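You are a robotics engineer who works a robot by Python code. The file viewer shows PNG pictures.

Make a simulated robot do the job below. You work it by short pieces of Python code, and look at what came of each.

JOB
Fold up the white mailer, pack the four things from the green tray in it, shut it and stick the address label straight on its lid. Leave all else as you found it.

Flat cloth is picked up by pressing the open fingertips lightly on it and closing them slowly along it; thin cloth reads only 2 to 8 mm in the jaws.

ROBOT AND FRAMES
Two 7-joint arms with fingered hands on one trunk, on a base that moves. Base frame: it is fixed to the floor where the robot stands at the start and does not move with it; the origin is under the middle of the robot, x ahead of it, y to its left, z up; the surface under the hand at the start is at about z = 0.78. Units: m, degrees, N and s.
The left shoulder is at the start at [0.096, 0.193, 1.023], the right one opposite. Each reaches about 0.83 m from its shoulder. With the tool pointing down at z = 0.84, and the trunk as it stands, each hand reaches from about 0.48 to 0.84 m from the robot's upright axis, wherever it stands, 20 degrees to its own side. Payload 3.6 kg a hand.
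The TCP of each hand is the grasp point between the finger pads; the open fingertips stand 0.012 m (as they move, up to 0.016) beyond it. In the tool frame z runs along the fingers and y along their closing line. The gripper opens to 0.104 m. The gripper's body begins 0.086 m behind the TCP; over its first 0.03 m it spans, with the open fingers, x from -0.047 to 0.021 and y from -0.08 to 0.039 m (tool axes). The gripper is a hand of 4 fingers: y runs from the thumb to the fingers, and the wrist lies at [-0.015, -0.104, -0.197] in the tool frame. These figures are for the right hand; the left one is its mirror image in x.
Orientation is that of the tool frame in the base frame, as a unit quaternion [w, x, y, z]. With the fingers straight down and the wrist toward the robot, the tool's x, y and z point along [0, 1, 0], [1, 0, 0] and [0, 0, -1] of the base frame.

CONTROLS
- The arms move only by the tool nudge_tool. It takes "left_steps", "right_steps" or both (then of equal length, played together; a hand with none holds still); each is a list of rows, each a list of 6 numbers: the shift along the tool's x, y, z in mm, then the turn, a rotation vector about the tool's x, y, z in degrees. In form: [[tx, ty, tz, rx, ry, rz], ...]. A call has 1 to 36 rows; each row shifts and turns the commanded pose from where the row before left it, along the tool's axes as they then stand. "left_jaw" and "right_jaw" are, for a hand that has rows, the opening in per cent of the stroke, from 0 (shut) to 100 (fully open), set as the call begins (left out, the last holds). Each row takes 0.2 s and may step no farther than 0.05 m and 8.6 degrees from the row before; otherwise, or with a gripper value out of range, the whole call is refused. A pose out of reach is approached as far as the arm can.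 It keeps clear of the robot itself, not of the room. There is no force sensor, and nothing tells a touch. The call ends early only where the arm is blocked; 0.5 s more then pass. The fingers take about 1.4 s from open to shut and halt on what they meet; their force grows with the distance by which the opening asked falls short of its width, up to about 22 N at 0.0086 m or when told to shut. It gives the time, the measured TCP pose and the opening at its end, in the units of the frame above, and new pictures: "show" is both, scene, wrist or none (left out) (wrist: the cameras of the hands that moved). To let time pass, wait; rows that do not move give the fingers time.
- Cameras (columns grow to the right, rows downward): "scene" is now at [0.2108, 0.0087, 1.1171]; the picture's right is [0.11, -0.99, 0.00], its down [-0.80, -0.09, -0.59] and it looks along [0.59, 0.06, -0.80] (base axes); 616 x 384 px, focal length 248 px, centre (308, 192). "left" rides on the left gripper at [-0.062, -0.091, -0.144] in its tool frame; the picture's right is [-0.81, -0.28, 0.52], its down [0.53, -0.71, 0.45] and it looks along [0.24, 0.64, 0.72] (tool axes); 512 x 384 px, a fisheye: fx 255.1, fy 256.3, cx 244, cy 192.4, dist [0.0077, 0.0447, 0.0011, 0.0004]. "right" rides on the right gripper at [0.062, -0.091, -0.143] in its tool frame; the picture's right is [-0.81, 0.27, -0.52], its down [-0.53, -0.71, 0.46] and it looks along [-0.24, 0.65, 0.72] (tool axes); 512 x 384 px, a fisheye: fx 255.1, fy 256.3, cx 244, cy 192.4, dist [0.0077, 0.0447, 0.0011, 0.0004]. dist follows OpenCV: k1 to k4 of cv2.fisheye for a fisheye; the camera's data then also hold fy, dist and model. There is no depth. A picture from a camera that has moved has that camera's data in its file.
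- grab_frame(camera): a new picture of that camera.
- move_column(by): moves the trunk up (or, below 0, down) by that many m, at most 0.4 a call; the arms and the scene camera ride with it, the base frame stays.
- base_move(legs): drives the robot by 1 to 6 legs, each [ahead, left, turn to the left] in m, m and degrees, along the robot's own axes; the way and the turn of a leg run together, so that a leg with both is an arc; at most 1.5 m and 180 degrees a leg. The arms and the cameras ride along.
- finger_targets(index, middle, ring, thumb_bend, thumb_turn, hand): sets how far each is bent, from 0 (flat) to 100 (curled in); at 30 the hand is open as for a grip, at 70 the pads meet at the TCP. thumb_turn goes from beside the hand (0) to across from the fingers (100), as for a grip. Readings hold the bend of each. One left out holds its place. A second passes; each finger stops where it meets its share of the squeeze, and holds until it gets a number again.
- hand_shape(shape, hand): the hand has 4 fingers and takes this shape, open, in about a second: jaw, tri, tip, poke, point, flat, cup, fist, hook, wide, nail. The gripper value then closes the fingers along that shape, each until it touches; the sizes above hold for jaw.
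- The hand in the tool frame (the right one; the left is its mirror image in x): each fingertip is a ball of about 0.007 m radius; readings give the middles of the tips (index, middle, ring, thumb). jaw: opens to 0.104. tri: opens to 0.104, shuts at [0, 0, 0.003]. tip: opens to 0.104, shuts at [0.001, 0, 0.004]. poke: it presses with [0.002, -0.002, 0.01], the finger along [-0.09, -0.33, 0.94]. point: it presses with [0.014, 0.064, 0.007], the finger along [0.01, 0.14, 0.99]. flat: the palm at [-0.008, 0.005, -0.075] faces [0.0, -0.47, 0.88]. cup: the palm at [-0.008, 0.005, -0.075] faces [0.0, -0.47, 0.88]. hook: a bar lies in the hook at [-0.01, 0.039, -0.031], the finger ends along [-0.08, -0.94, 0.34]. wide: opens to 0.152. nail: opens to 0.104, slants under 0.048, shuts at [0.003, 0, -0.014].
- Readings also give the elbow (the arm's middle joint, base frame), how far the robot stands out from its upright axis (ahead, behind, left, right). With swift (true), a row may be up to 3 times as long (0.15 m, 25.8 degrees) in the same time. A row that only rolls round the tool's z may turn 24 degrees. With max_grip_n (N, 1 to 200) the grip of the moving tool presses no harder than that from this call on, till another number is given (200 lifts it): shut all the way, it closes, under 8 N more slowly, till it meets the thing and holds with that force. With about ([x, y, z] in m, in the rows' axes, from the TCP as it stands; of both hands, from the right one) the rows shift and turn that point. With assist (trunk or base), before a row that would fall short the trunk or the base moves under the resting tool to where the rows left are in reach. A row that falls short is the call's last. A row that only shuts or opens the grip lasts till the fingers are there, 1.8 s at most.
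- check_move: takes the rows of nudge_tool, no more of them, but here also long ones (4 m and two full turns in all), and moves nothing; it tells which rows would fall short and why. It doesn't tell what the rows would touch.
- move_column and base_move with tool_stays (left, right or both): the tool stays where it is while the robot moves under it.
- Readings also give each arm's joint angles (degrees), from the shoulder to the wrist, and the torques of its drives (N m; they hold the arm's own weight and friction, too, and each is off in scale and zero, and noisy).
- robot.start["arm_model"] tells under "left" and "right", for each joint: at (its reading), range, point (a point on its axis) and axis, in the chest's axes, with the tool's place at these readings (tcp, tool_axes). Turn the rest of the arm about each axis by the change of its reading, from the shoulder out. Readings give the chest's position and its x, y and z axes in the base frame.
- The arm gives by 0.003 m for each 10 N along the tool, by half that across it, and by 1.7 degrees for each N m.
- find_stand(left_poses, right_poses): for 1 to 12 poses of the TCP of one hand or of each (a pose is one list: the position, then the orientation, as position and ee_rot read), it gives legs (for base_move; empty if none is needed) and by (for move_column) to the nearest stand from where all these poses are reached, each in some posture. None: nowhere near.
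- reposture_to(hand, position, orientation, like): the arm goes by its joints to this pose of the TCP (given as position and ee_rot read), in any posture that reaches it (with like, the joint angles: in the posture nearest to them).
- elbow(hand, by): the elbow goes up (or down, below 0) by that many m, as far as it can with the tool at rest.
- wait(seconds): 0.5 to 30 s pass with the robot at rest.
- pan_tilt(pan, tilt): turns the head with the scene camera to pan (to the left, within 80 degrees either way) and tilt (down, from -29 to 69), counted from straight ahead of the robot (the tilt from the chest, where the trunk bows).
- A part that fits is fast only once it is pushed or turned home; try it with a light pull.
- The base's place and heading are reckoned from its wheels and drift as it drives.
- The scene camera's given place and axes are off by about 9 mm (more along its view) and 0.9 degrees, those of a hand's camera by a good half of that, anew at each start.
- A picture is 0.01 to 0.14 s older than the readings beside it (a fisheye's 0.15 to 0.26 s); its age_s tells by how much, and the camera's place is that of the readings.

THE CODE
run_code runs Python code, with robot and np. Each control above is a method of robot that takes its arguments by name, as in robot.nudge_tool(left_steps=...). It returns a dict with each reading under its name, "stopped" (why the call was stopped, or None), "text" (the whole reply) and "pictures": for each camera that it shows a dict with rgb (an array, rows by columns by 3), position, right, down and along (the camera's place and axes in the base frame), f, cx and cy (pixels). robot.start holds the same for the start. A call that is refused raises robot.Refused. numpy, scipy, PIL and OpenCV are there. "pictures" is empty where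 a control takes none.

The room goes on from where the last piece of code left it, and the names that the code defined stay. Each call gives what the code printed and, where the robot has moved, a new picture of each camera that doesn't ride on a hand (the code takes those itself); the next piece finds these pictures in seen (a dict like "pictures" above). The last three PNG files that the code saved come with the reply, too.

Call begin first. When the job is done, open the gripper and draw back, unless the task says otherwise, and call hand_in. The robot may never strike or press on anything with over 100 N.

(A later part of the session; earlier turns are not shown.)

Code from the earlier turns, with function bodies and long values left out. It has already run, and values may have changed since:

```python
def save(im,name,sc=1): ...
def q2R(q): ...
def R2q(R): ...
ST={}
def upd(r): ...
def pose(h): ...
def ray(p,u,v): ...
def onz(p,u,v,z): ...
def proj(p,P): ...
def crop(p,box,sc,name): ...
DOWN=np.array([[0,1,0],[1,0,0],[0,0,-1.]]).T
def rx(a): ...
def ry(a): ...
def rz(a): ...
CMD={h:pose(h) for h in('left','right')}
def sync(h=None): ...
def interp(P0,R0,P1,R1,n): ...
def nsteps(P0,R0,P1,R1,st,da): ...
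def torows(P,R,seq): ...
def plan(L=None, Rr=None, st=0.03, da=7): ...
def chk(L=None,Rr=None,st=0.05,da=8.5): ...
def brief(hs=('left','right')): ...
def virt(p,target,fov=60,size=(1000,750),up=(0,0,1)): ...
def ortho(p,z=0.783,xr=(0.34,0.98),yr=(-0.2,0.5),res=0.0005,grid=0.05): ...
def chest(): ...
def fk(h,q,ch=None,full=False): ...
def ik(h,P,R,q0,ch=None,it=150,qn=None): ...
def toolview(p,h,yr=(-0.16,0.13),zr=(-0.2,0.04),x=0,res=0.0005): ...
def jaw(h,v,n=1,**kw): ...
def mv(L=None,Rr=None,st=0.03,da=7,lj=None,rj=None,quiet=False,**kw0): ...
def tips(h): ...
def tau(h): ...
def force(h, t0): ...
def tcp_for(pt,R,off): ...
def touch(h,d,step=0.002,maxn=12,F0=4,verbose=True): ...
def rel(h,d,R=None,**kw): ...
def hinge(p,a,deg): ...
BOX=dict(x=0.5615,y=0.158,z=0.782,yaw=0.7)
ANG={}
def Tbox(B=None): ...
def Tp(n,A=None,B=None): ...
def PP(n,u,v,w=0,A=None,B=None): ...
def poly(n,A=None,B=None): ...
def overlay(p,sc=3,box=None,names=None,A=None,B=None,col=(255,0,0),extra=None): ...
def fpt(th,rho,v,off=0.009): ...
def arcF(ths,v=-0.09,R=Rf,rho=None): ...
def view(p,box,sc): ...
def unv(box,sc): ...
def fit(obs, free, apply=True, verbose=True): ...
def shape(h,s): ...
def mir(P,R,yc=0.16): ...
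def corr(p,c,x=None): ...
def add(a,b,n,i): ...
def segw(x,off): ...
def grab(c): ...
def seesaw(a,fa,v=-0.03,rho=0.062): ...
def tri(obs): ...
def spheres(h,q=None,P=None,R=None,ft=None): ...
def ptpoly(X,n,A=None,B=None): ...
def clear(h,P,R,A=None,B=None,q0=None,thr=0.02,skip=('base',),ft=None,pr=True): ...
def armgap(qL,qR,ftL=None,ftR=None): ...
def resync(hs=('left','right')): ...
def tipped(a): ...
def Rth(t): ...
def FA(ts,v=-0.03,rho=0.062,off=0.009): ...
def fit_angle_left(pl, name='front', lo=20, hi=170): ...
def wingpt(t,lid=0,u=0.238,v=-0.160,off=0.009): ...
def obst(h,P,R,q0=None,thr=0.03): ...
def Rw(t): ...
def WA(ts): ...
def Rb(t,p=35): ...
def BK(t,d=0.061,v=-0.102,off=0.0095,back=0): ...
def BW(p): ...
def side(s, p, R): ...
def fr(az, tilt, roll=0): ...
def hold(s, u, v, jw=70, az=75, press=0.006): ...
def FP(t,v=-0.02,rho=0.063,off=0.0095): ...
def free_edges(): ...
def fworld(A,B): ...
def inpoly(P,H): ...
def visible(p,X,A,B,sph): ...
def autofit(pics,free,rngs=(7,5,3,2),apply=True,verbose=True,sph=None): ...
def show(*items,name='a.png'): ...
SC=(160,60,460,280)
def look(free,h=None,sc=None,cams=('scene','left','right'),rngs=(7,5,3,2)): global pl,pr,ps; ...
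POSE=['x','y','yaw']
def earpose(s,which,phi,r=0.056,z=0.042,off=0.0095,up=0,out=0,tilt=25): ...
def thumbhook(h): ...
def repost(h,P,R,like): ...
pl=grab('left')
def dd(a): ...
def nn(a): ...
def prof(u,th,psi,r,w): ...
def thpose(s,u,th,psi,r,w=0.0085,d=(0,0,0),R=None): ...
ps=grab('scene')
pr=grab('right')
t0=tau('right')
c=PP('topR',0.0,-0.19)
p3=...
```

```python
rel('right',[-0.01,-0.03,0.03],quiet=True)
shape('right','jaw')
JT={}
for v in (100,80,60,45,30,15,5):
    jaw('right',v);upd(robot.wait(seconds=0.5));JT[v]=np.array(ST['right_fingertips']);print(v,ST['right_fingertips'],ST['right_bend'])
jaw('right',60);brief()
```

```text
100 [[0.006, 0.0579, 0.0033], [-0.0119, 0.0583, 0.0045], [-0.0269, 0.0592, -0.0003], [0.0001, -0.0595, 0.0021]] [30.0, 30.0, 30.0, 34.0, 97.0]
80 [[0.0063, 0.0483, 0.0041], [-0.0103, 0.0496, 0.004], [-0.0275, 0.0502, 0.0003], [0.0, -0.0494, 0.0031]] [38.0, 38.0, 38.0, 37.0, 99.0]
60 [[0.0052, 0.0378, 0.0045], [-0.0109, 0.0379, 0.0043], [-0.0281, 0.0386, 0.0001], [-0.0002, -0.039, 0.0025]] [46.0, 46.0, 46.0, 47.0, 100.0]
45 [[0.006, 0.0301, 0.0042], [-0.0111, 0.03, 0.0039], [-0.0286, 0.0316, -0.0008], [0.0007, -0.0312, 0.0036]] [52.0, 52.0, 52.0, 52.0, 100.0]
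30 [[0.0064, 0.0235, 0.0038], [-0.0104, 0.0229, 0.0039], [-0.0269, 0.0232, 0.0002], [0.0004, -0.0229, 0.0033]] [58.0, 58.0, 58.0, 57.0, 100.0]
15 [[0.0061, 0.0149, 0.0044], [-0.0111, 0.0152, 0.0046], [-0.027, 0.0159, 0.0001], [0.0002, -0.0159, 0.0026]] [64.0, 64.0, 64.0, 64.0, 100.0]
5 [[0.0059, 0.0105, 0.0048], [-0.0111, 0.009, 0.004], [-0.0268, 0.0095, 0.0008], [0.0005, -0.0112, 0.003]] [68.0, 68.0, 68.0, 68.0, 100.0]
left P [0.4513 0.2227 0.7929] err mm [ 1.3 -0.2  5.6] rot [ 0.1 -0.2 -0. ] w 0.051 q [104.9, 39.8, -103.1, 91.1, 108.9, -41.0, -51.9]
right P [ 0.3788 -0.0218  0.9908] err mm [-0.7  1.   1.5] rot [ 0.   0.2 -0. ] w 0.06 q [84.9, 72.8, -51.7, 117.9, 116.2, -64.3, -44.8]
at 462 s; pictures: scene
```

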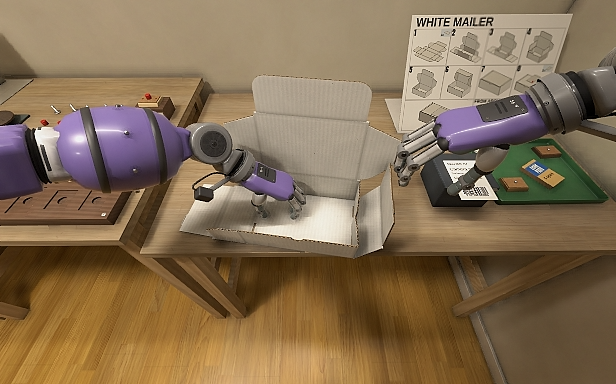

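```python
def ftj(j):
    f=j/100;return np.array([[0.006,0.007+0.052*f,0.004],[-0.011,0.007+0.052*f,0.004],[-0.0275,0.008+0.052*f,0],[0,-0.008-0.052*f,0.003]])
def jpose(s,u,th,psi,r,j,tilt,w=0.0083,d=(0,0,0)):
    R=rz(90)@ry(-tilt)@DOWN
    return side(s,prof(u,th,psi,r,w)+np.array(d)-R@np.array([0,0.007+0.052*j/100,0.004]),R)
def jneed(psi,r,tilt,vt=-0.1225):
    v=prof(0,90,psi,r,0.0083)[1];return ((v-vt)/np.cos(np.radians(tilt))-0.015)/0.104*100
U=-0.012
steps=[(54,34,.05,60,10,(0,-0.02,0.05)),(54,34,.05,60,10,(0,-0.015,0)),(70,40,.05,60,10,(0,0,0)),(88,48,.05,60,12,(0,0,0)),(90,65,.05,60,15,(0,0,0)),(90,85,.05,60,18,(0,0,0))]
for psi,r,tl in[(100,.05,18),(115,.05,15),(130,.05,12),(145,.052,8),(160,.053,4),(170,.054,0),(180,.054,0)]:
    steps.append((90,psi,r,jneed(psi,r,tl),tl,(0,0,0)))
q=None;PJ=[]
for th,psi,r,j,tl,d in steps:
    P,R=jpose(-1,U,th,psi,r,j,tl,d=d);PJ.append((P,R))
    A=dict(ANG,sideR=th,topR=psi/2,inR=psi/2)
    print(th,psi,'j %.0f'%j,'thumb h %.3f'%((P+R@ftj(j)[3])[2]-0.7815),end=' ');q,o=clear('right',P,R,A,q0=q,thr=0.008,ft=ftj(j));print('     ',obst('right',P,R,q),armgap(ST['left_joint angles'],q))
r=chk(Rr=PJ)
```

```text
54 34 j 60 thumb h 0.155 right ik 0.0000 [ 80.  73. -53. 109. 118. -64. -57.] {}
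      {} (214, 'palm', 'ring')
54 34 j 60 thumb h 0.105 right ik 0.0000 [ 75.  71. -56. 108. 116. -59. -62.] {}
      {} (197, 'palm', 'ring')
70 40 j 60 thumb h 0.116 right ik 0.0001 [ 79.  65. -58. 111. 108. -58. -50.] {'index-inR': 0, 'middle-inR': 0, 'ring-inR': 1}
      {} (145, 'palm', 'ring')
88 48 j 60 thumb h 0.108 right ik 0.0000 [ 80.  58. -60. 111. 103. -55. -45.] {'index-inR': 0, 'middle-inR': 0, 'ring-inR': 3}
      {} (98, 'palm', 'ring')
90 65 j 60 thumb h 0.091 right ik 0.0000 [ 77.  57. -60. 109. 104. -51. -47.] {'index-inR': 0, 'middle-inR': 0, 'ring-inR': 4}
      {} (81, 'palm', 'ring')
90 85 j 60 thumb h 0.071 right ik 0.0000 [ 74.  55. -60. 107. 106. -48. -53.] {'index-inR': 0, 'middle-inR': 0, 'ring-inR': 4}
      {} (70, 'palm', 'ring')
90 100 j 52 thumb h 0.059 right ik 0.0000 [ 73.  54. -61. 106. 104. -47. -53.] {'index-inR': 0, 'middle-inR': 0, 'ring-inR': 4, 'thumb-fearR': 1, 'thumb-bearR': 7, 'thumb-sideR': 0}
      {} (61, 'index', 'middle')
90 115 j 49 thumb h 0.049 right ik 0.0000 [ 74.  53. -63. 106. 101. -48. -50.] {'index-inR': 0, 'middle-inR': 0, 'ring-inR': 4, 'thumb-fearR': 1, 'thumb-bearR': 6, 'thumb-sideR': 0}
      {} (57, 'index', 'middle')
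90 130 j 44 thumb h 0.041 right ik 0.0000 [ 75.  52. -64. 105.  97. -49. -48.] {'index-inR': 0, 'middle-inR': 0, 'ring-inR': 4, 'thumb-fearR': 1, 'thumb-bearR': 6, 'thumb-sideR': 0}
      {} (58, 'index', 'middle')
90 145 j 37 thumb h 0.033 right ik 0.0000 [ 77.  51. -67. 105.  93. -50. -44.] {'index-inR': 0, 'middle-inR': 0, 'ring-inR': 3, 'thumb-fearR': 1, 'thumb-bearR': 7, 'thumb-sideR': 0}
      {'thumb-table': 24} (58, 'index', 'middle')
90 160 j 26 thumb h 0.027 right ik 0.0000 [ 78.  50. -68. 105.  89. -52. -40.] {'index-inR': 0, 'middle-inR': 0, 'ring-inR': 2, 'thumb-fearR': 1, 'thumb-bearR': 7, 'thumb-sideR': 0}
      {'index-table': 23, 'middle-table': 25, 'ring-table': 28, 'thumb-table': 19} (61, 'index', 'middle')
90 170 j 18 thumb h 0.025 right ik 0.0000 [ 80.  49. -70. 105.  85. -55. -37.] {'index-inR': 0, 'middle-inR': 0, 'ring-inR': 2, 'thumb-fearR': 1, 'thumb-bearR': 7, 'thumb-sideR': -1}
      {'index-table': 17, 'middle-table': 18, 'ring-table': 21, 'thumb-table': 17} (63, 'index', 'middle')
90 180 j 9 thumb h 0.022 right ik 0.0000 [ 80.  50. -70. 105.  86. -55. -38.] {'index-fearR': 7, 'index-inR': 0, 'middle-fearR': 8, 'middle-inR': 0, 'ring-inR': 1, 'thumb-fearR': 1, 'thumb-bearR': 7, 'thumb-sideR': 0, 'thumb-inR': 8}
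      {'index-table': 14, 'middle-table': 15, 'ring-table': 18, 'thumb-table': 14} (68, 'index', 'middle')
every row is in reach
right fingertips at the last pose, as now bent (base frame): [[0.415, 0.097, 0.802], [0.431, 0.095, 0.802], [0.448, 0.093, 0.806], [0.41, 0.02, 0.803]]
at 462 s; pictures: scene
```

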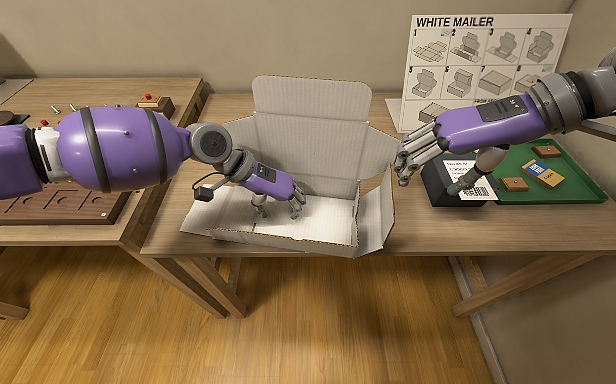

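```python
def vv(sn='R',fov=(70,60)):
    c=BW([0,-0.11 if sn=='R' else 0.11,0.045]);own,oth=(pr,pl) if sn=='R' else (pl,pr)
    show(overlay(ps,2.3,SC),virt(own,c,fov[0],(500,500))['rgb'],virt(oth,c,fov[1],(600,500))['rgb'])
mv(Rr=PJ[0],quiet=True);mv(Rr=PJ[1],quiet=True,st=0.02);mv(Rr=PJ[2:6],st=0.012)
mv(Rr=PJ[6],st=0.006,rj=steps[6][3])
ANG.update(sideR=89,topR=50,inR=50)
look(POSE+['sideR','topR','inR','front']);print(ST['right_fingertips']);vv()
```

```text
right P [0.4155 0.0702 0.866 ] err mm [-1.  -0.7 -1. ] rot [ 0.3  0.  -0.1] w 0.0622 q [74.8, 55.7, -61.5, 107.1, 106.7, -46.9, -53.2]
right P [0.4172 0.0781 0.8558] err mm [-0.2  0.8  1.3] rot [ 0.2  0.  -0.2] w 0.0554 q [74.1, 54.1, -62.1, 105.9, 105.4, -46.1, -53.4]
{'x': 0.4418, 'y': 0.1657, 'yaw': -8.5, 'sideR': 89.2, 'topR': 69.4, 'inR': 29.1, 'front': 83.4} n 466 med 0.52 inl 0.83 {'sideR': 32, 'topR': 7, 'inR': 78, 'front': 103}
[[0.006, 0.0348, 0.0037], [-0.0113, 0.033, 0.0033], [-0.0275, 0.0352, 0.0008], [0.0001, -0.0377, 0.0025]]
at 469 s; pictures: scene, a.png
```

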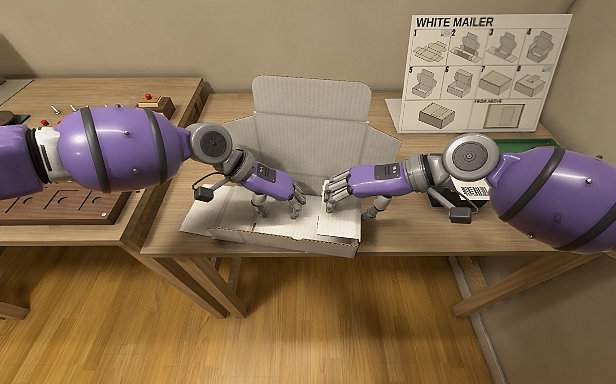

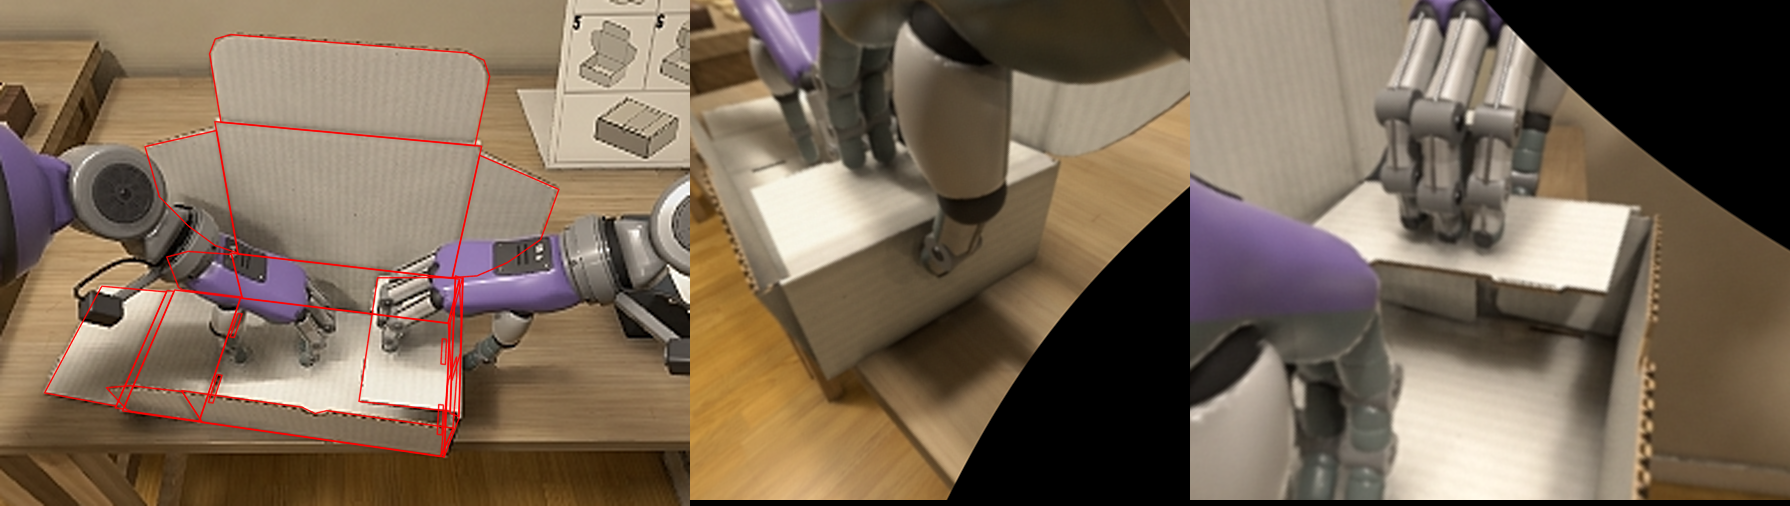

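```python
def jstep(s,k,U=-0.012,**kw):
    th,psi,r,j,tl,d=steps[k];p=jpose(s,U,th,psi,r,j,tl,d=d)
    if s<0: mv(Rr=p,st=0.006,rj=float(j),**kw)
    else: mv(L=p,st=0.006,lj=float(j),**kw)
    print(psi,ST[('right' if s<0 else 'left')+'_fingertips'])
for k in (7,8,9): jstep(-1,k)
ANG.update(sideR=89,topR=75,inR=70)
look(POSE+['sideR','topR','inR','front']);vv()
```

```text
right P [0.4174 0.0762 0.8448] err mm [ 0.9 -1.2  2.2] rot [-0.3 -0.4 -0.1] w 0.047 q [75.4, 53.4, -64.0, 106.1, 100.7, -46.8, -49.7]
115 [[0.0064, 0.0288, 0.0036], [-0.0108, 0.0284, 0.0026], [-0.027, 0.0261, -0.0001], [0.0004, -0.0319, 0.0027]]
right P [0.417  0.0759 0.8327] err mm [0.8 0.6 0.9] rot [ 0.2 -0.  -0.1] w 0.0461 q [76.1, 52.3, -65.6, 105.4, 97.7, -47.7, -47.5]
130 [[0.0067, 0.0298, 0.0045], [-0.0109, 0.0302, 0.0043], [-0.027, 0.0261, -0.0001], [0.0004, -0.0319, 0.0027]]
right P [0.4171 0.0729 0.8226] err mm [1.4 0.6 1.2] rot [ 0.  -0.2  0.1] w 0.0419 q [77.6, 51.2, -67.6, 105.2, 92.9, -49.6, -43.5]
145 [[0.0055, 0.0263, 0.0035], [-0.0113, 0.0268, 0.003], [-0.0271, 0.0247, 0.0005], [0.0007, -0.0279, 0.0025]]
{'x': 0.442, 'y': 0.1654, 'yaw': -8.3, 'sideR': 88.5, 'topR': 74.3, 'inR': 69.2, 'front': 84.5} n 394 med 0.48 inl 0.82 {'sideR': 24, 'topR': 4, 'inR': 39, 'front': 104}
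at 472 s; pictures: scene, a.png
```

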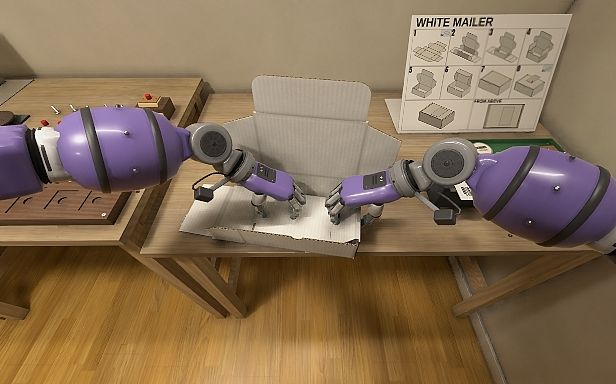

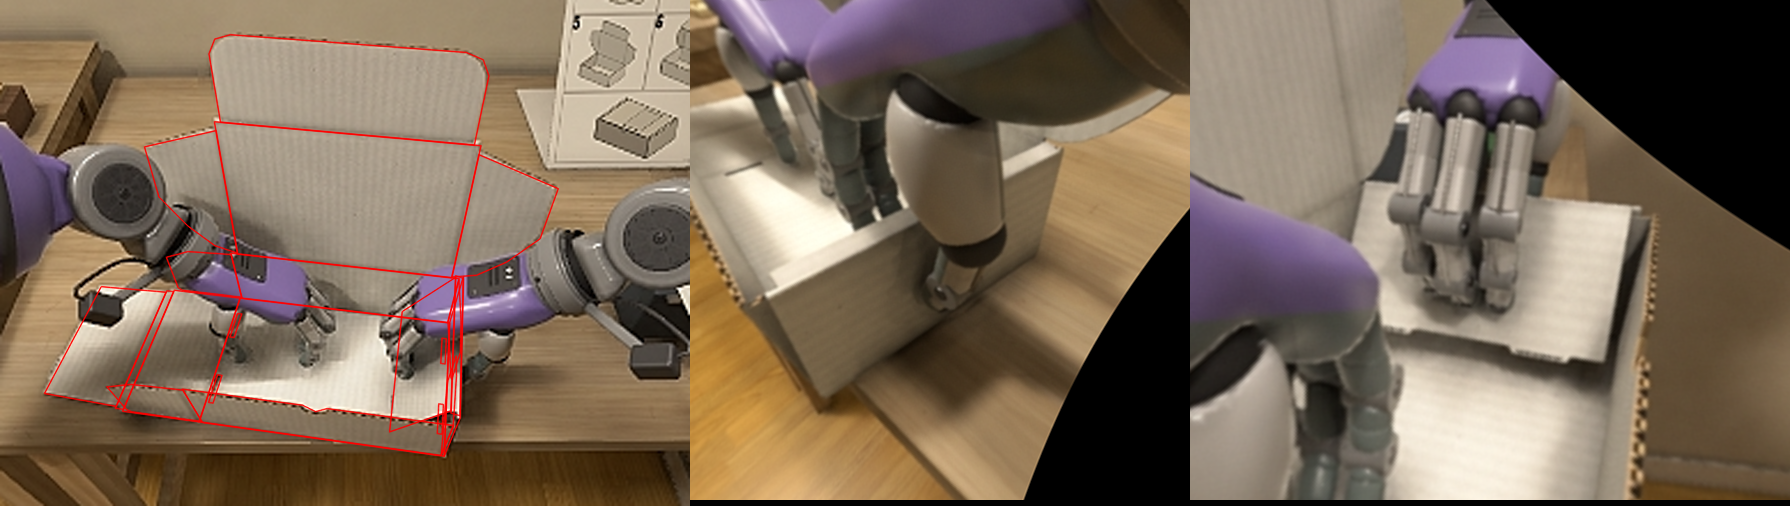

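```python
for k in (10,11): jstep(-1,k)
upd(robot.wait(seconds=0.5));print(ST['right_fingertips'])
ANG.update(sideR=89,topR=85,inR=83)
look(POSE+['sideR','topR','inR','front']);vv(fov=(60,45))
```

```text
right P [0.4168 0.0643 0.8145] err mm [ 1.2 -2.8  1. ] rot [-0.4  0.2 -0.2] w 0.0303 q [79.2, 50.3, -69.2, 104.7, 89.2, -52.5, -40.0]
160 [[0.0056, 0.0156, 0.0019], [-0.0106, 0.0168, 0.0015], [-0.0264, 0.0181, 0.0002], [0.0004, -0.0186, 0.0004]]
right P [0.4164 0.061  0.811 ] err mm [ 1.4 -2.3  1.5] rot [-0.2 -0.1 -0.1] w 0.0225 q [82.2, 49.7, -72.2, 105.1, 86.3, -54.4, -36.4]
170 [[0.0054, 0.0115, 0.0017], [-0.0118, 0.0134, 0.0008], [-0.027, 0.014, -0.0001], [0.0002, -0.0147, 0.0009]]
[[0.0061, 0.0139, 0.0021], [-0.0107, 0.0134, 0.0031], [-0.0273, 0.0132, -0.0001], [-0.0004, -0.0174, 0.0021]]
{'x': 0.4418, 'y': 0.1657, 'yaw': -8.4, 'sideR': 88.5, 'topR': 81.2, 'inR': 87.1, 'front': 85.0} n 377 med 0.48 inl 0.8 {'sideR': 25, 'topR': 6, 'inR': 32, 'front': 103}
at 475 s; pictures: scene, a.png
```

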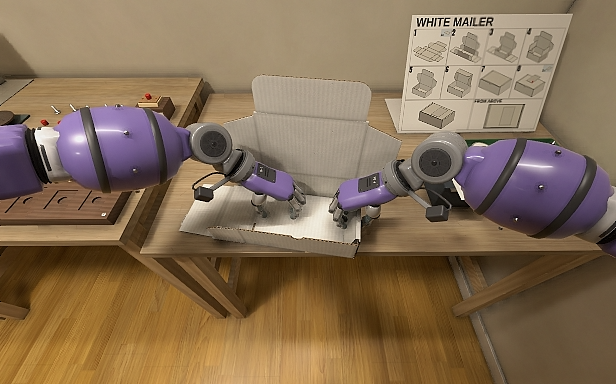

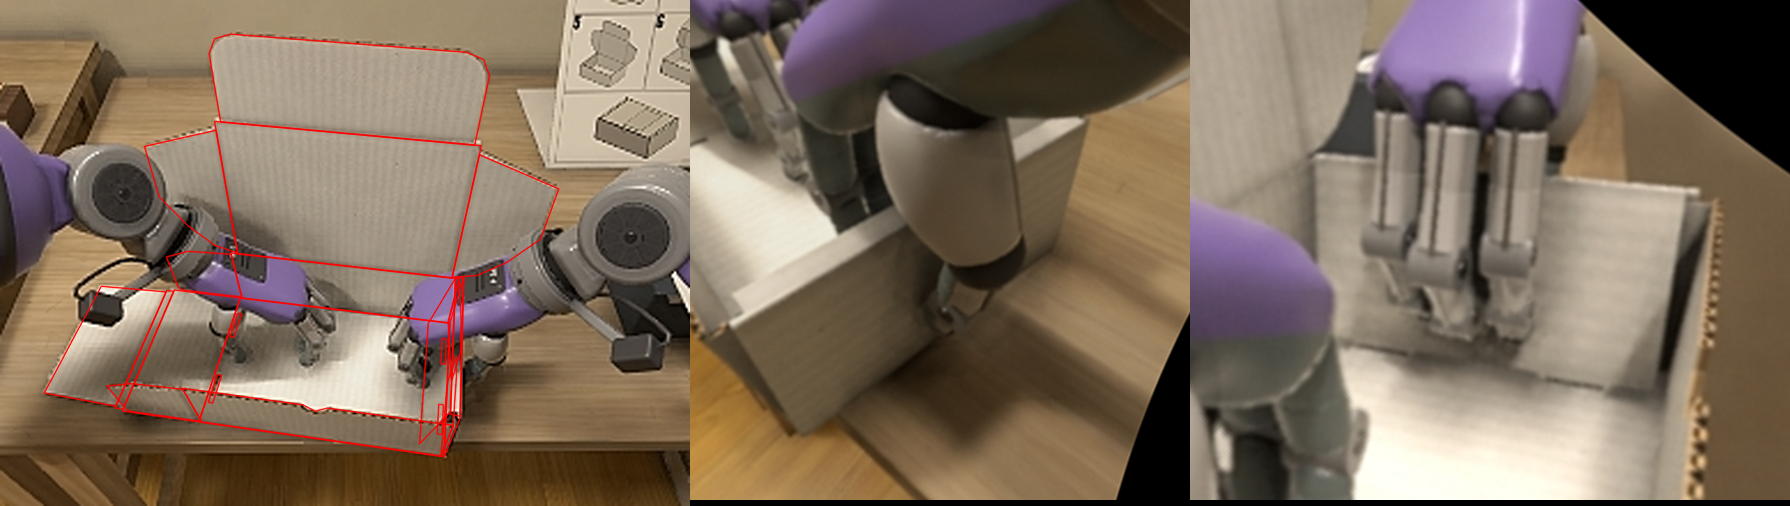

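```python
p=side(-1,[-0.012,-0.1108,0.026],rz(90)@DOWN)
mv(Rr=p,st=0.003,rj=5);upd(robot.wait(seconds=0.5));print(ST['right_fingertips'],ST['right_bend']);brief()
jaw('right',0);upd(robot.wait(seconds=0.5));print(ST['right_fingertips'],ST['right_bend']);brief()
ANG.update(sideR=89,topR=90,inR=90)
look(POSE+['sideR','topR','inR','front']);vv(fov=(60,45))
```

```text
right P [0.4147 0.059  0.808 ] err mm [1.  1.1 0.5] rot [-0.1 -0.2  0. ] w 0.0176 q [81.6, 50.3, -72.2, 105.1, 86.4, -53.8, -37.2]
[[0.0062, 0.0091, 0.001], [-0.0109, 0.01, 0.0009], [-0.0269, 0.0095, -0.003], [-0.0006, -0.0099, 0.0]] [71.0, 70.0, 69.0, 64.0, 100.0]
left P [0.4513 0.2227 0.7928] err mm [ 1.3 -0.2  5.5] rot [ 0.1 -0.2 -0. ] w 0.0512 q [105.0, 39.8, -103.1, 91.1, 108.9, -41.0, -51.9]
right P [0.414  0.0555 0.8084] err mm [ 0.3 -2.4  0.9] rot [-0.2 -0.1 -0.1] w 0.0164 q [81.6, 50.3, -72.2, 105.1, 86.4, -53.9, -37.2]
[[0.0059, 0.0076, 0.0017], [-0.0107, 0.009, 0.0018], [-0.0268, 0.0107, -0.0001], [-0.0014, -0.0098, 0.0007]] [71.0, 70.0, 69.0, 64.0, 100.0]
left P [0.4513 0.2228 0.7928] err mm [ 1.3 -0.1  5.5] rot [ 0.1 -0.2 -0. ] w 0.0512 q [104.9, 39.8, -103.1, 91.1, 108.9, -41.0, -51.9]
right P [0.414  0.0559 0.8089] err mm [ 0.3 -2.   1.4] rot [-0.1 -0.2  0. ] w 0.0127 q [81.6, 50.4, -72.2, 105.1, 86.4, -53.9, -37.2]
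{'x': 0.4421, 'y': 0.1655, 'yaw': -8.4, 'sideR': 88.5, 'topR': 112.6, 'inR': 75.1, 'front': 85.1} n 410 med 0.56 inl 0.77 {'sideR': 28, 'topR': 3, 'inR': 31, 'front': 104}
at 477 s; pictures: scene, a.png
```

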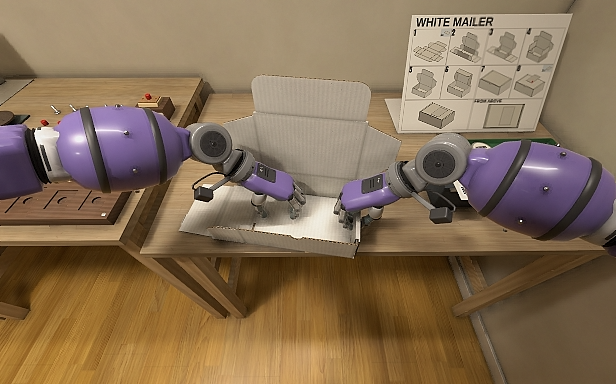

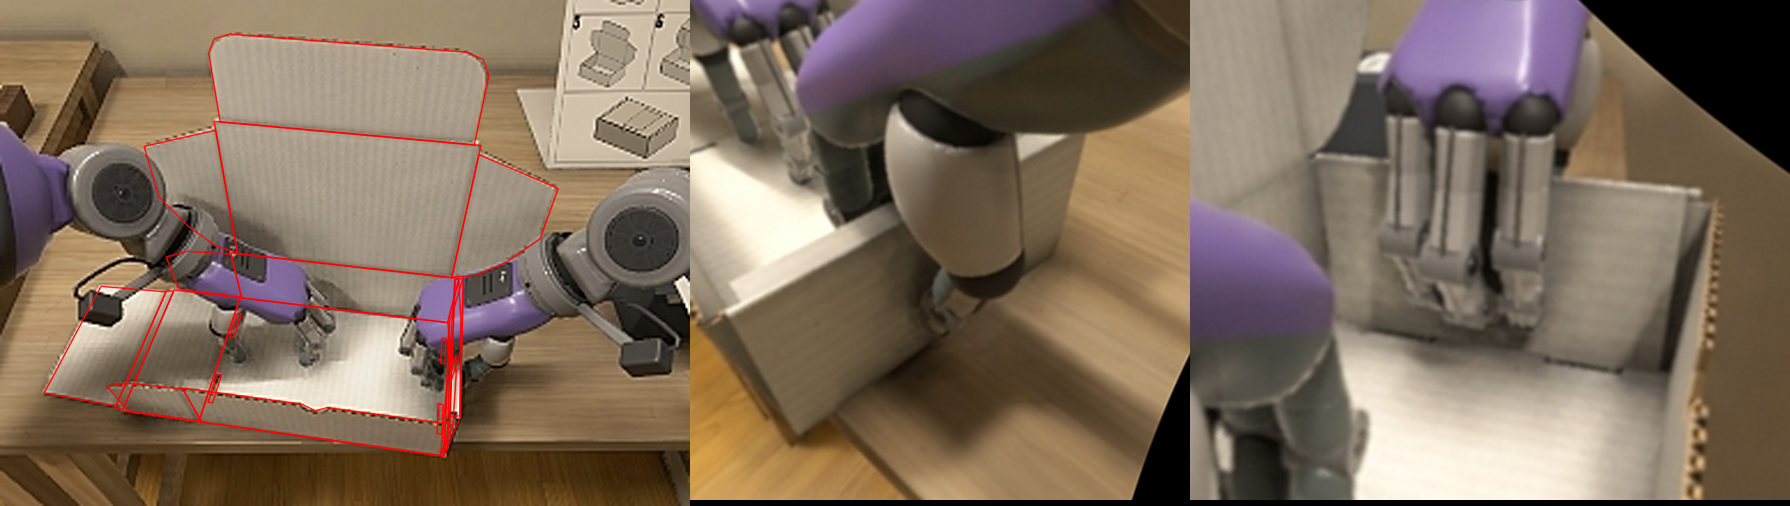

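```python
c=BW([-0.03,-0.108,0.005]);v0=virt(pl,c,25,(600,400))['rgb']
jaw('right',25);upd(robot.wait(seconds=0.5));print(ST['right_fingertips'])
ANG.update(sideR=89,topR=90,inR=92)
look(POSE+['sideR','inR','front']);vv(fov=(60,45))
save(np.hstack([v0,virt(pl,c,25,(600,400))['rgb']]),'b.png')
```

```text
[[0.0058, 0.0194, 0.0039], [-0.011, 0.0186, 0.0031], [-0.0279, 0.0204, -0.0004], [-0.0003, -0.0202, 0.0029]]
{'x': 0.4414, 'y': 0.1657, 'yaw': -8.5, 'sideR': 87.8, 'inR': 89.8, 'front': 85.7} n 391 med 0.51 inl 0.79 {'sideR': 26, 'inR': 29, 'front': 104}
at 479 s; pictures: scene, a.png, b.png
```

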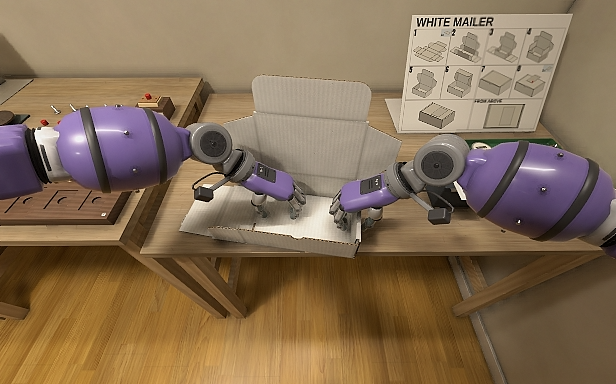

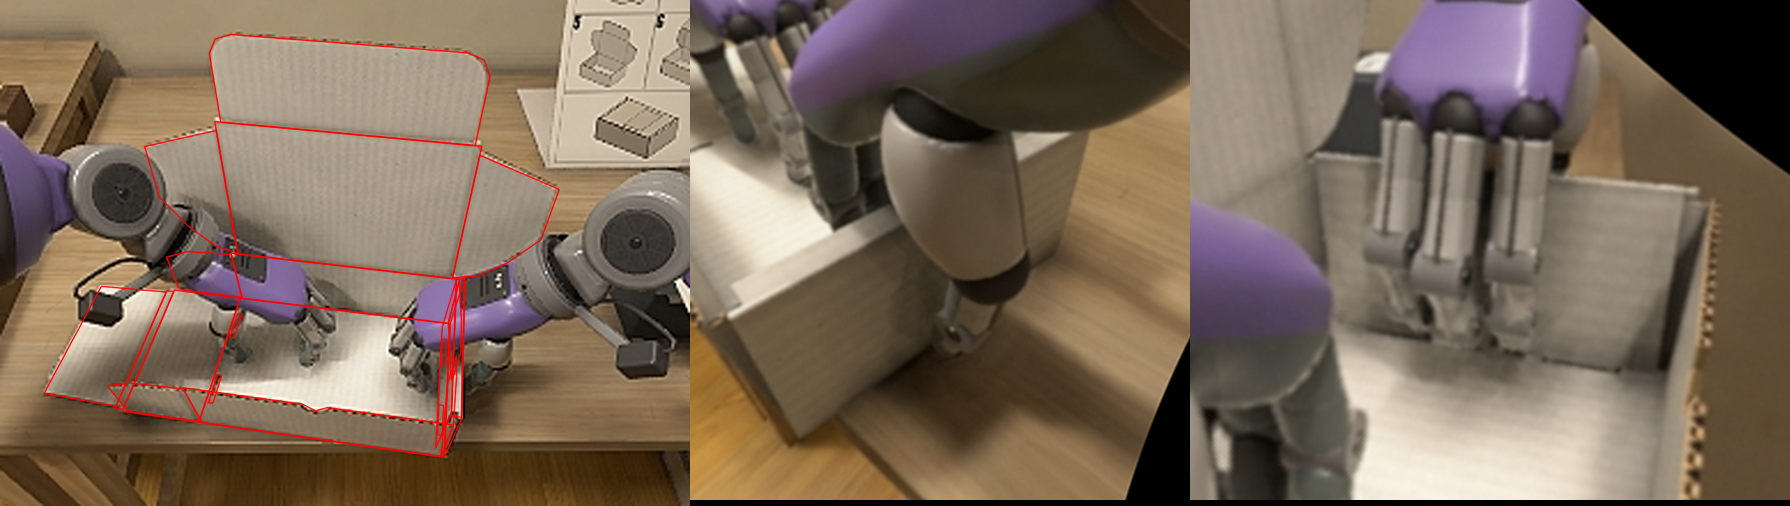

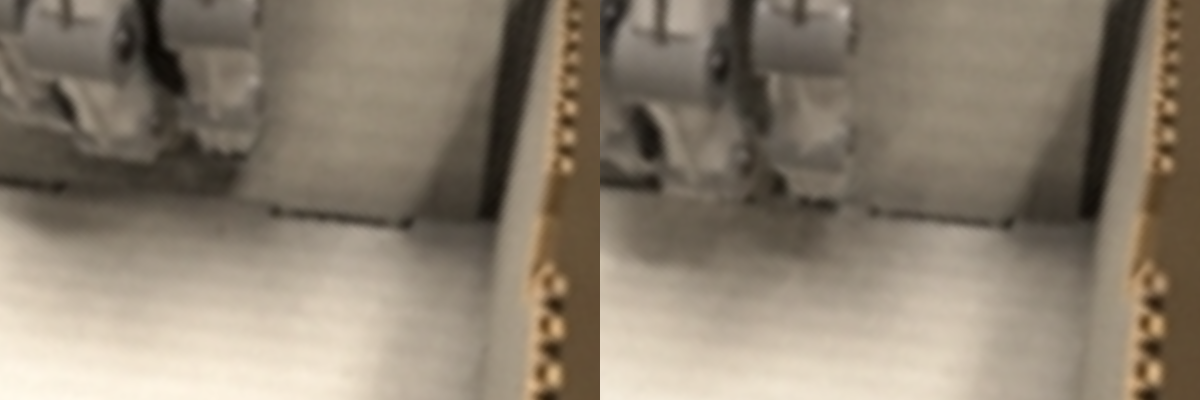

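```python
ANG.update(sideR=88.5,topR=90,inR=91.5,bearR=90,fearR=90)
PL=CMD['left'][0]
pl_path=[(PL+[0,0,0.12],None),(np.array([0.36,0.33,0.98]),None)]
for P,R in pl_path: clear('left',P,CMD['left'][1],thr=0.015)
mv(L=pl_path,st=0.03)
jaw('right',0,max_grip_n=14);upd(robot.wait(seconds=0.5));print(ST['right_opening'] if 'right_opening' in ST else '');brief()
Bn=dict(BOX,x=0.4420,y=0.080,yaw=8.0)
def carry(h,B1,n=4,lift=0.0015):
    T0=Tbox();P,R=CMD[h];out=[]
    for t in np.linspace(0,1,n+1)[1:]:
        B={k:BOX[k]+(B1[k]-BOX[k])*t for k in BOX};D=Tbox(B)@np.linalg.inv(T0)
        out.append(((D@np.r_[P,1])[:3]+[0,0,lift*(t<1)],D[:3,:3]@R))
    return out
pc=carry('right',Bn)
print([obst('right',*p) for p in pc]);r=chk(Rr=pc)
```

```text
left ik 0.0000 [ 117.   44. -100.  100.  112.  -50.  -43.] {}
left ik 0.0000 [127.  71. -98. 121. 118. -61. -45.] {}
left P [0.3616 0.3296 0.9786] err mm [ 1.6 -0.4 -1.4] rot [-0.  -0.1 -0.1] w 0.051 q [126.4, 71.0, -97.0, 120.9, 117.9, -61.3, -45.5]

left P [0.3614 0.3297 0.9783] err mm [ 1.4 -0.3 -1.7] rot [-0.  -0.  -0.1] w 0.051 q [126.4, 71.0, -97.1, 120.9, 117.9, -61.3, -45.5]
right P [0.4142 0.0593 0.805 ] err mm [ 0.5  1.4 -2.5] rot [-0.  -0.   0.3] w 0.0045 q [81.7, 50.2, -72.2, 105.3, 86.4, -53.8, -37.0]
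[{'index-table': 18, 'middle-table': 17, 'ring-table': 21, 'thumb-table': 17}, {'index-table': 18, 'middle-table': 17, 'ring-table': 21, 'thumb-table': 17}, {'index-table': 18, 'middle-table': 17, 'ring-table': 21, 'thumb-table': 17}, {'index-table': 16, 'middle-table': 16, 'ring-table': 19, 'thumb-table': 16}]
every row is in reach
right fingertips at the last pose, as now bent (base frame): [[0.44, -0.025, 0.804], [0.456, -0.022, 0.803], [0.473, -0.02, 0.807], [0.448, -0.043, 0.804]]
at 484 s; pictures: scene
```

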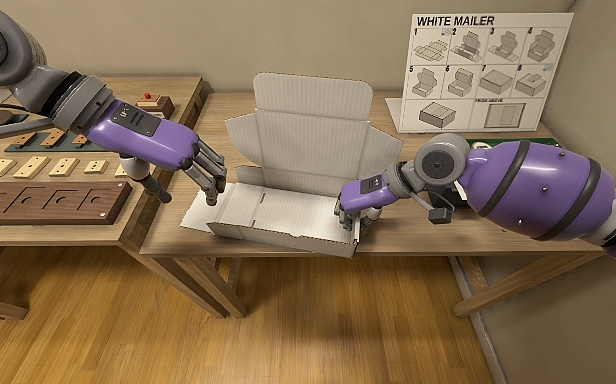

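```python
print(ST['chest'] if 'chest' in ST else [k for k in ST])
BOX.setdefault('roll',0);BOX.setdefault('pitch',0)
look(POSE+['z','roll','pitch','front','back','lid'],'left')
```

```text
['stopped', 'text', 'time', 'left_position', 'left_ee_rot', 'left_width', 'left_shape', 'left_bend', 'left_fingertips', 'left_joint angles', 'left_joint torques', 'left_elbow', 'right_position', 'right_ee_rot', 'right_width', 'right_shape', 'right_bend', 'right_fingertips', 'right_joint angles', 'right_joint torques', 'right_elbow', 'trunk travel left (down, up)', 'robot x, y, heading', 'stands out', 'chest position', 'chest axes', 'head pan, tilt', "right joints allow a turn about the tool's z of", "left joints allow a turn about the tool's z of", 'right hand out of reach, approached as far as the arm can']
{'x': 0.4445, 'y': 0.167, 'yaw': -10.1, 'z': 0.7819, 'roll': 0.3, 'pitch': -0.5, 'front': 86.3, 'back': 90.6, 'lid': -3.7} n 493 med 0.36 inl 0.87 {'front': 103, 'back': 0, 'lid': 0}
at 484 s; pictures: a.png
```

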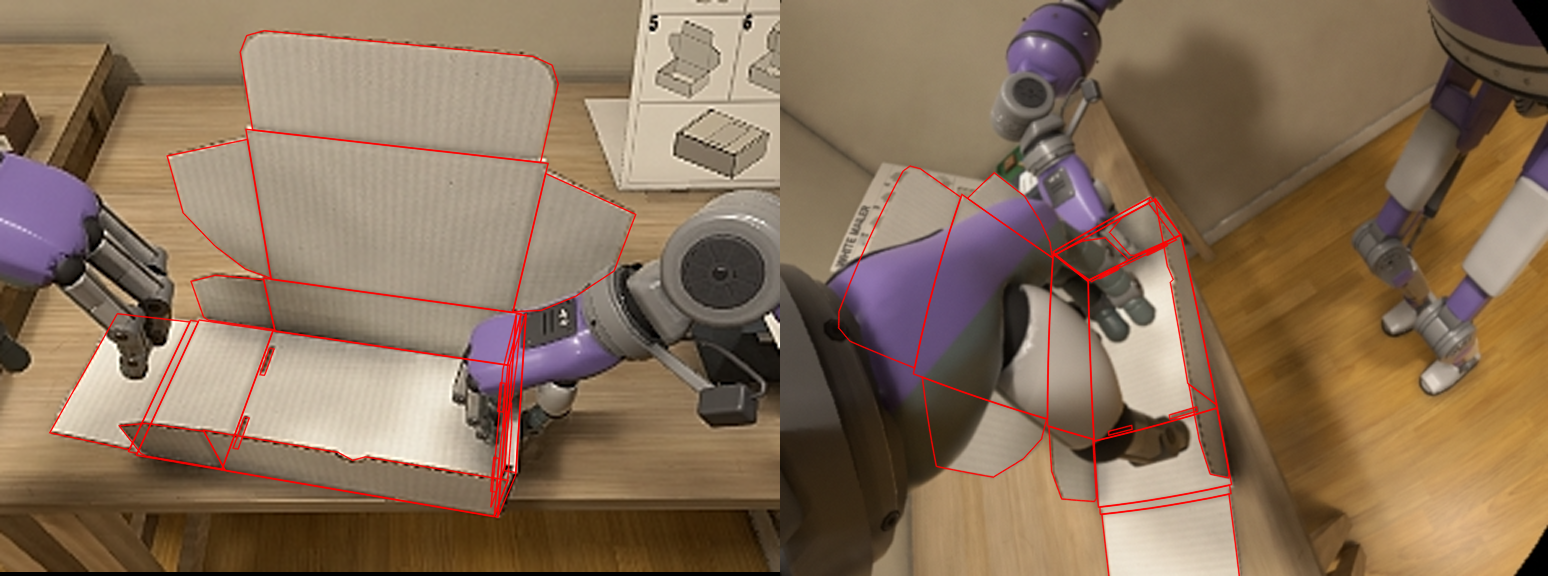

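```python
BOX.update(z=0.7815,roll=0,pitch=0)
Bn=dict(BOX,x=0.4420,y=0.080,yaw=8.0)
pc=carry('right',Bn)
mv(Rr=pc,st=0.01,da=2)
BOX.update(Bn)
SC=(190,60,490,280)
look(POSE+['front','back','lid'],'left',rngs=(10,7,5,3,2))
```

```text
right P [ 0.4482 -0.0322  0.8065] err mm [ 1.6  1.1 -1. ] rot [ 0.2  0.  -0.2] w 0.004 q [83.4, 50.7, -67.8, 85.0, 105.6, -70.8, -76.8]
{'x': 0.453, 'y': 0.0787, 'yaw': 2.4, 'front': 85.9, 'back': 90.9, 'lid': -4.3} n 503 med 0.35 inl 0.88 {'front': 104, 'back': 0, 'lid': 0}
at 487 s; pictures: scene, a.png
```

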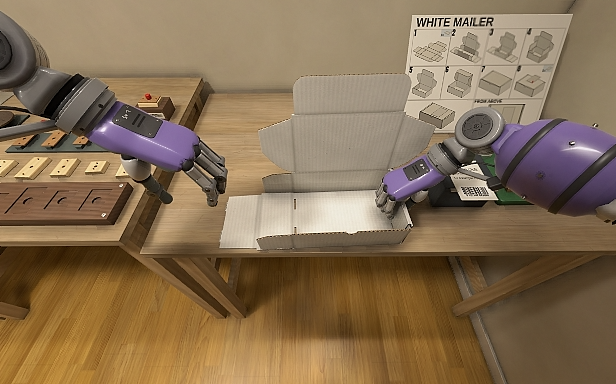

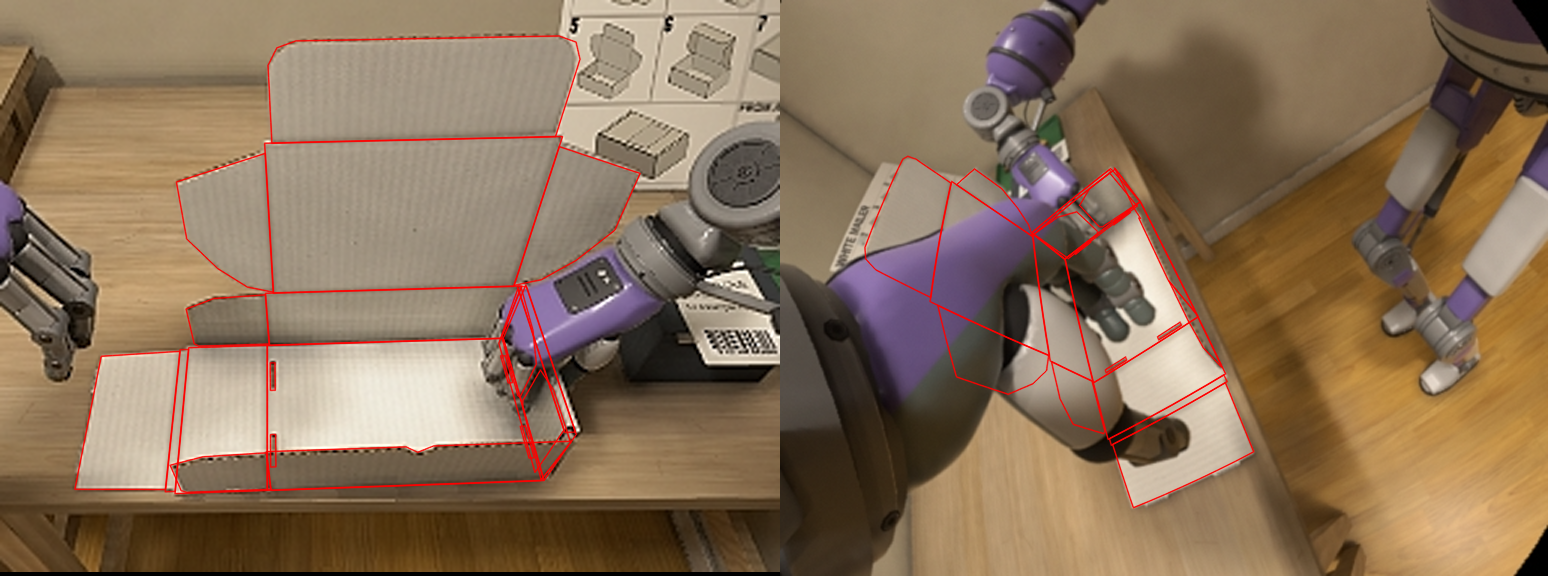

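```python
Bn=dict(BOX,x=0.4420,y=0.080,yaw=8.5)
pc=carry('right',Bn,n=3,lift=0.0);r=chk(Rr=pc)
mv(Rr=pc,st=0.01,da=1.5)
BOX.update(Bn,yaw=7)
look(POSE+['front','back','lid'],'left',rngs=(10,7,5,3,2))
```

```text
every row is in reach
right fingertips at the last pose, as now bent (base frame): [[0.44, -0.027, 0.803], [0.457, -0.023, 0.803], [0.473, -0.02, 0.807], [0.45, -0.044, 0.804]]
right P [ 0.448  -0.0326  0.8072] err mm [ 0.5 -0.5 -0.3] rot [-0.1 -0.2  0.3] w 0.004 q [84.7, 48.1, -68.0, 81.8, 105.9, -75.6, -82.6]
{'x': 0.448, 'y': 0.0801, 'yaw': 6.7, 'front': 85.1, 'back': 91.0, 'lid': -4.3} n 395 med 0.26 inl 0.89 {'front': 69, 'back': 0, 'lid': 0}
at 489 s; pictures: scene, a.png
```

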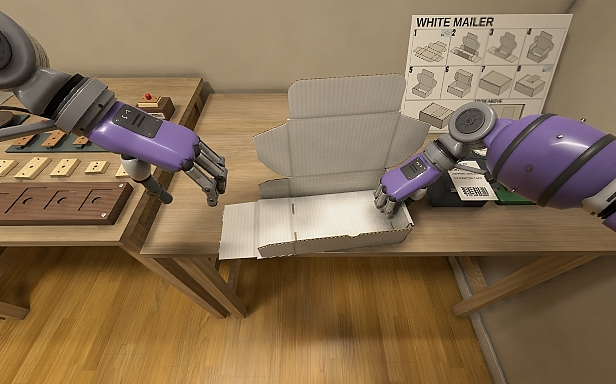

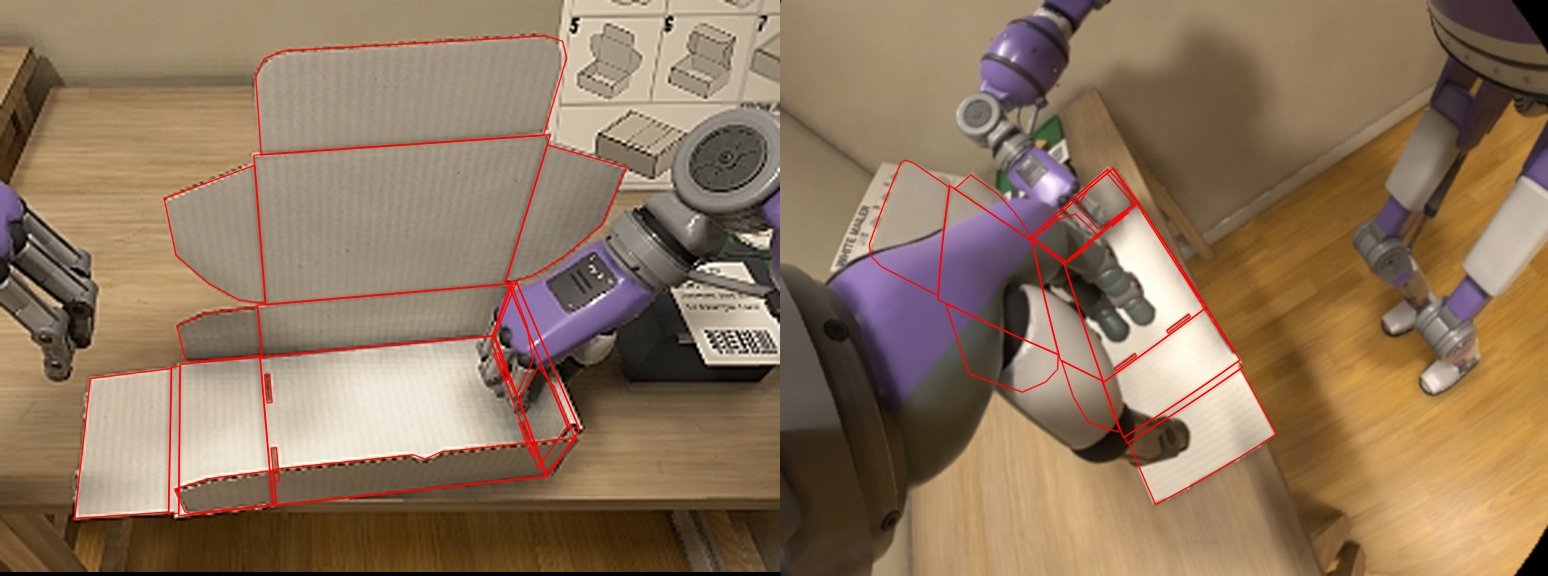

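```python
rel('right',[-0.011,0,0],st=0.004)
jaw('right',30,max_grip_n=200)
rel('right',[0,0,0.10],st=0.02,quiet=True)
P,R=CMD['right']
mv(Rr=(np.array([0.40,-0.02,0.96]),rz(80)@DOWN))
print(ST['robot x, y, heading'])
r=upd(robot.base_move(legs=[[0,-0.069,0]]));print(r['stopped'],ST['robot x, y, heading']);resync();brief()
BOX['x']-=0.009;SC=(160,60,460,280)
look(POSE+['front','back','lid','sideR','wingR','wingL'],'left',rngs=(10,7,5,3,2))
```

```text
right P [ 0.4368 -0.0325  0.8078] err mm [ 0.3 -0.4  0.3] rot [-0.1 -0.2  0.2] w 0.004 q [83.4, 50.2, -67.8, 85.3, 105.7, -74.5, -81.3]
right P [ 0.4004 -0.0208  0.9578] err mm [ 0.4 -0.8 -2.2] rot [-0.1  0.2  0.4] w 0.0295 q [94.7, 66.4, -63.5, 114.9, 105.2, -67.7, -37.1]
[-0.0317, 0.1566, -0.2]
None [-0.0329, 0.0854, -0.2]
left resync mm [  1.3 -68.3  -1.2] [-0.    0.14 -0.13]
right resync mm [  0.  -69.2  -1.8] [0.05 0.28 0.36]
left P [0.3603 0.2618 0.9785] err mm [-1.   0.1 -0.3] rot [-0.  -0.1  0. ] w 0.051 q [126.2, 71.0, -97.2, 120.9, 117.8, -61.2, -45.5]
right P [ 0.4002 -0.0888  0.9585] err mm [0.2 0.4 0.3] rot [-0.1 -0.   0. ] w 0.0295 q [94.7, 66.4, -63.5, 114.8, 105.3, -67.8, -37.2]
{'x': 0.4333, 'y': 0.0793, 'yaw': 7.2, 'front': 85.7, 'back': 90.8, 'lid': -4.2, 'sideR': 88.6, 'wingR': 1.7, 'wingL': 0.9} n 640 med 0.34 inl 0.85 {'front': 103, 'back': 0, 'lid': 0, 'sideR': 23, 'wingR': 28, 'wingL': 53}
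at 496 s; pictures: scene, a.png
```

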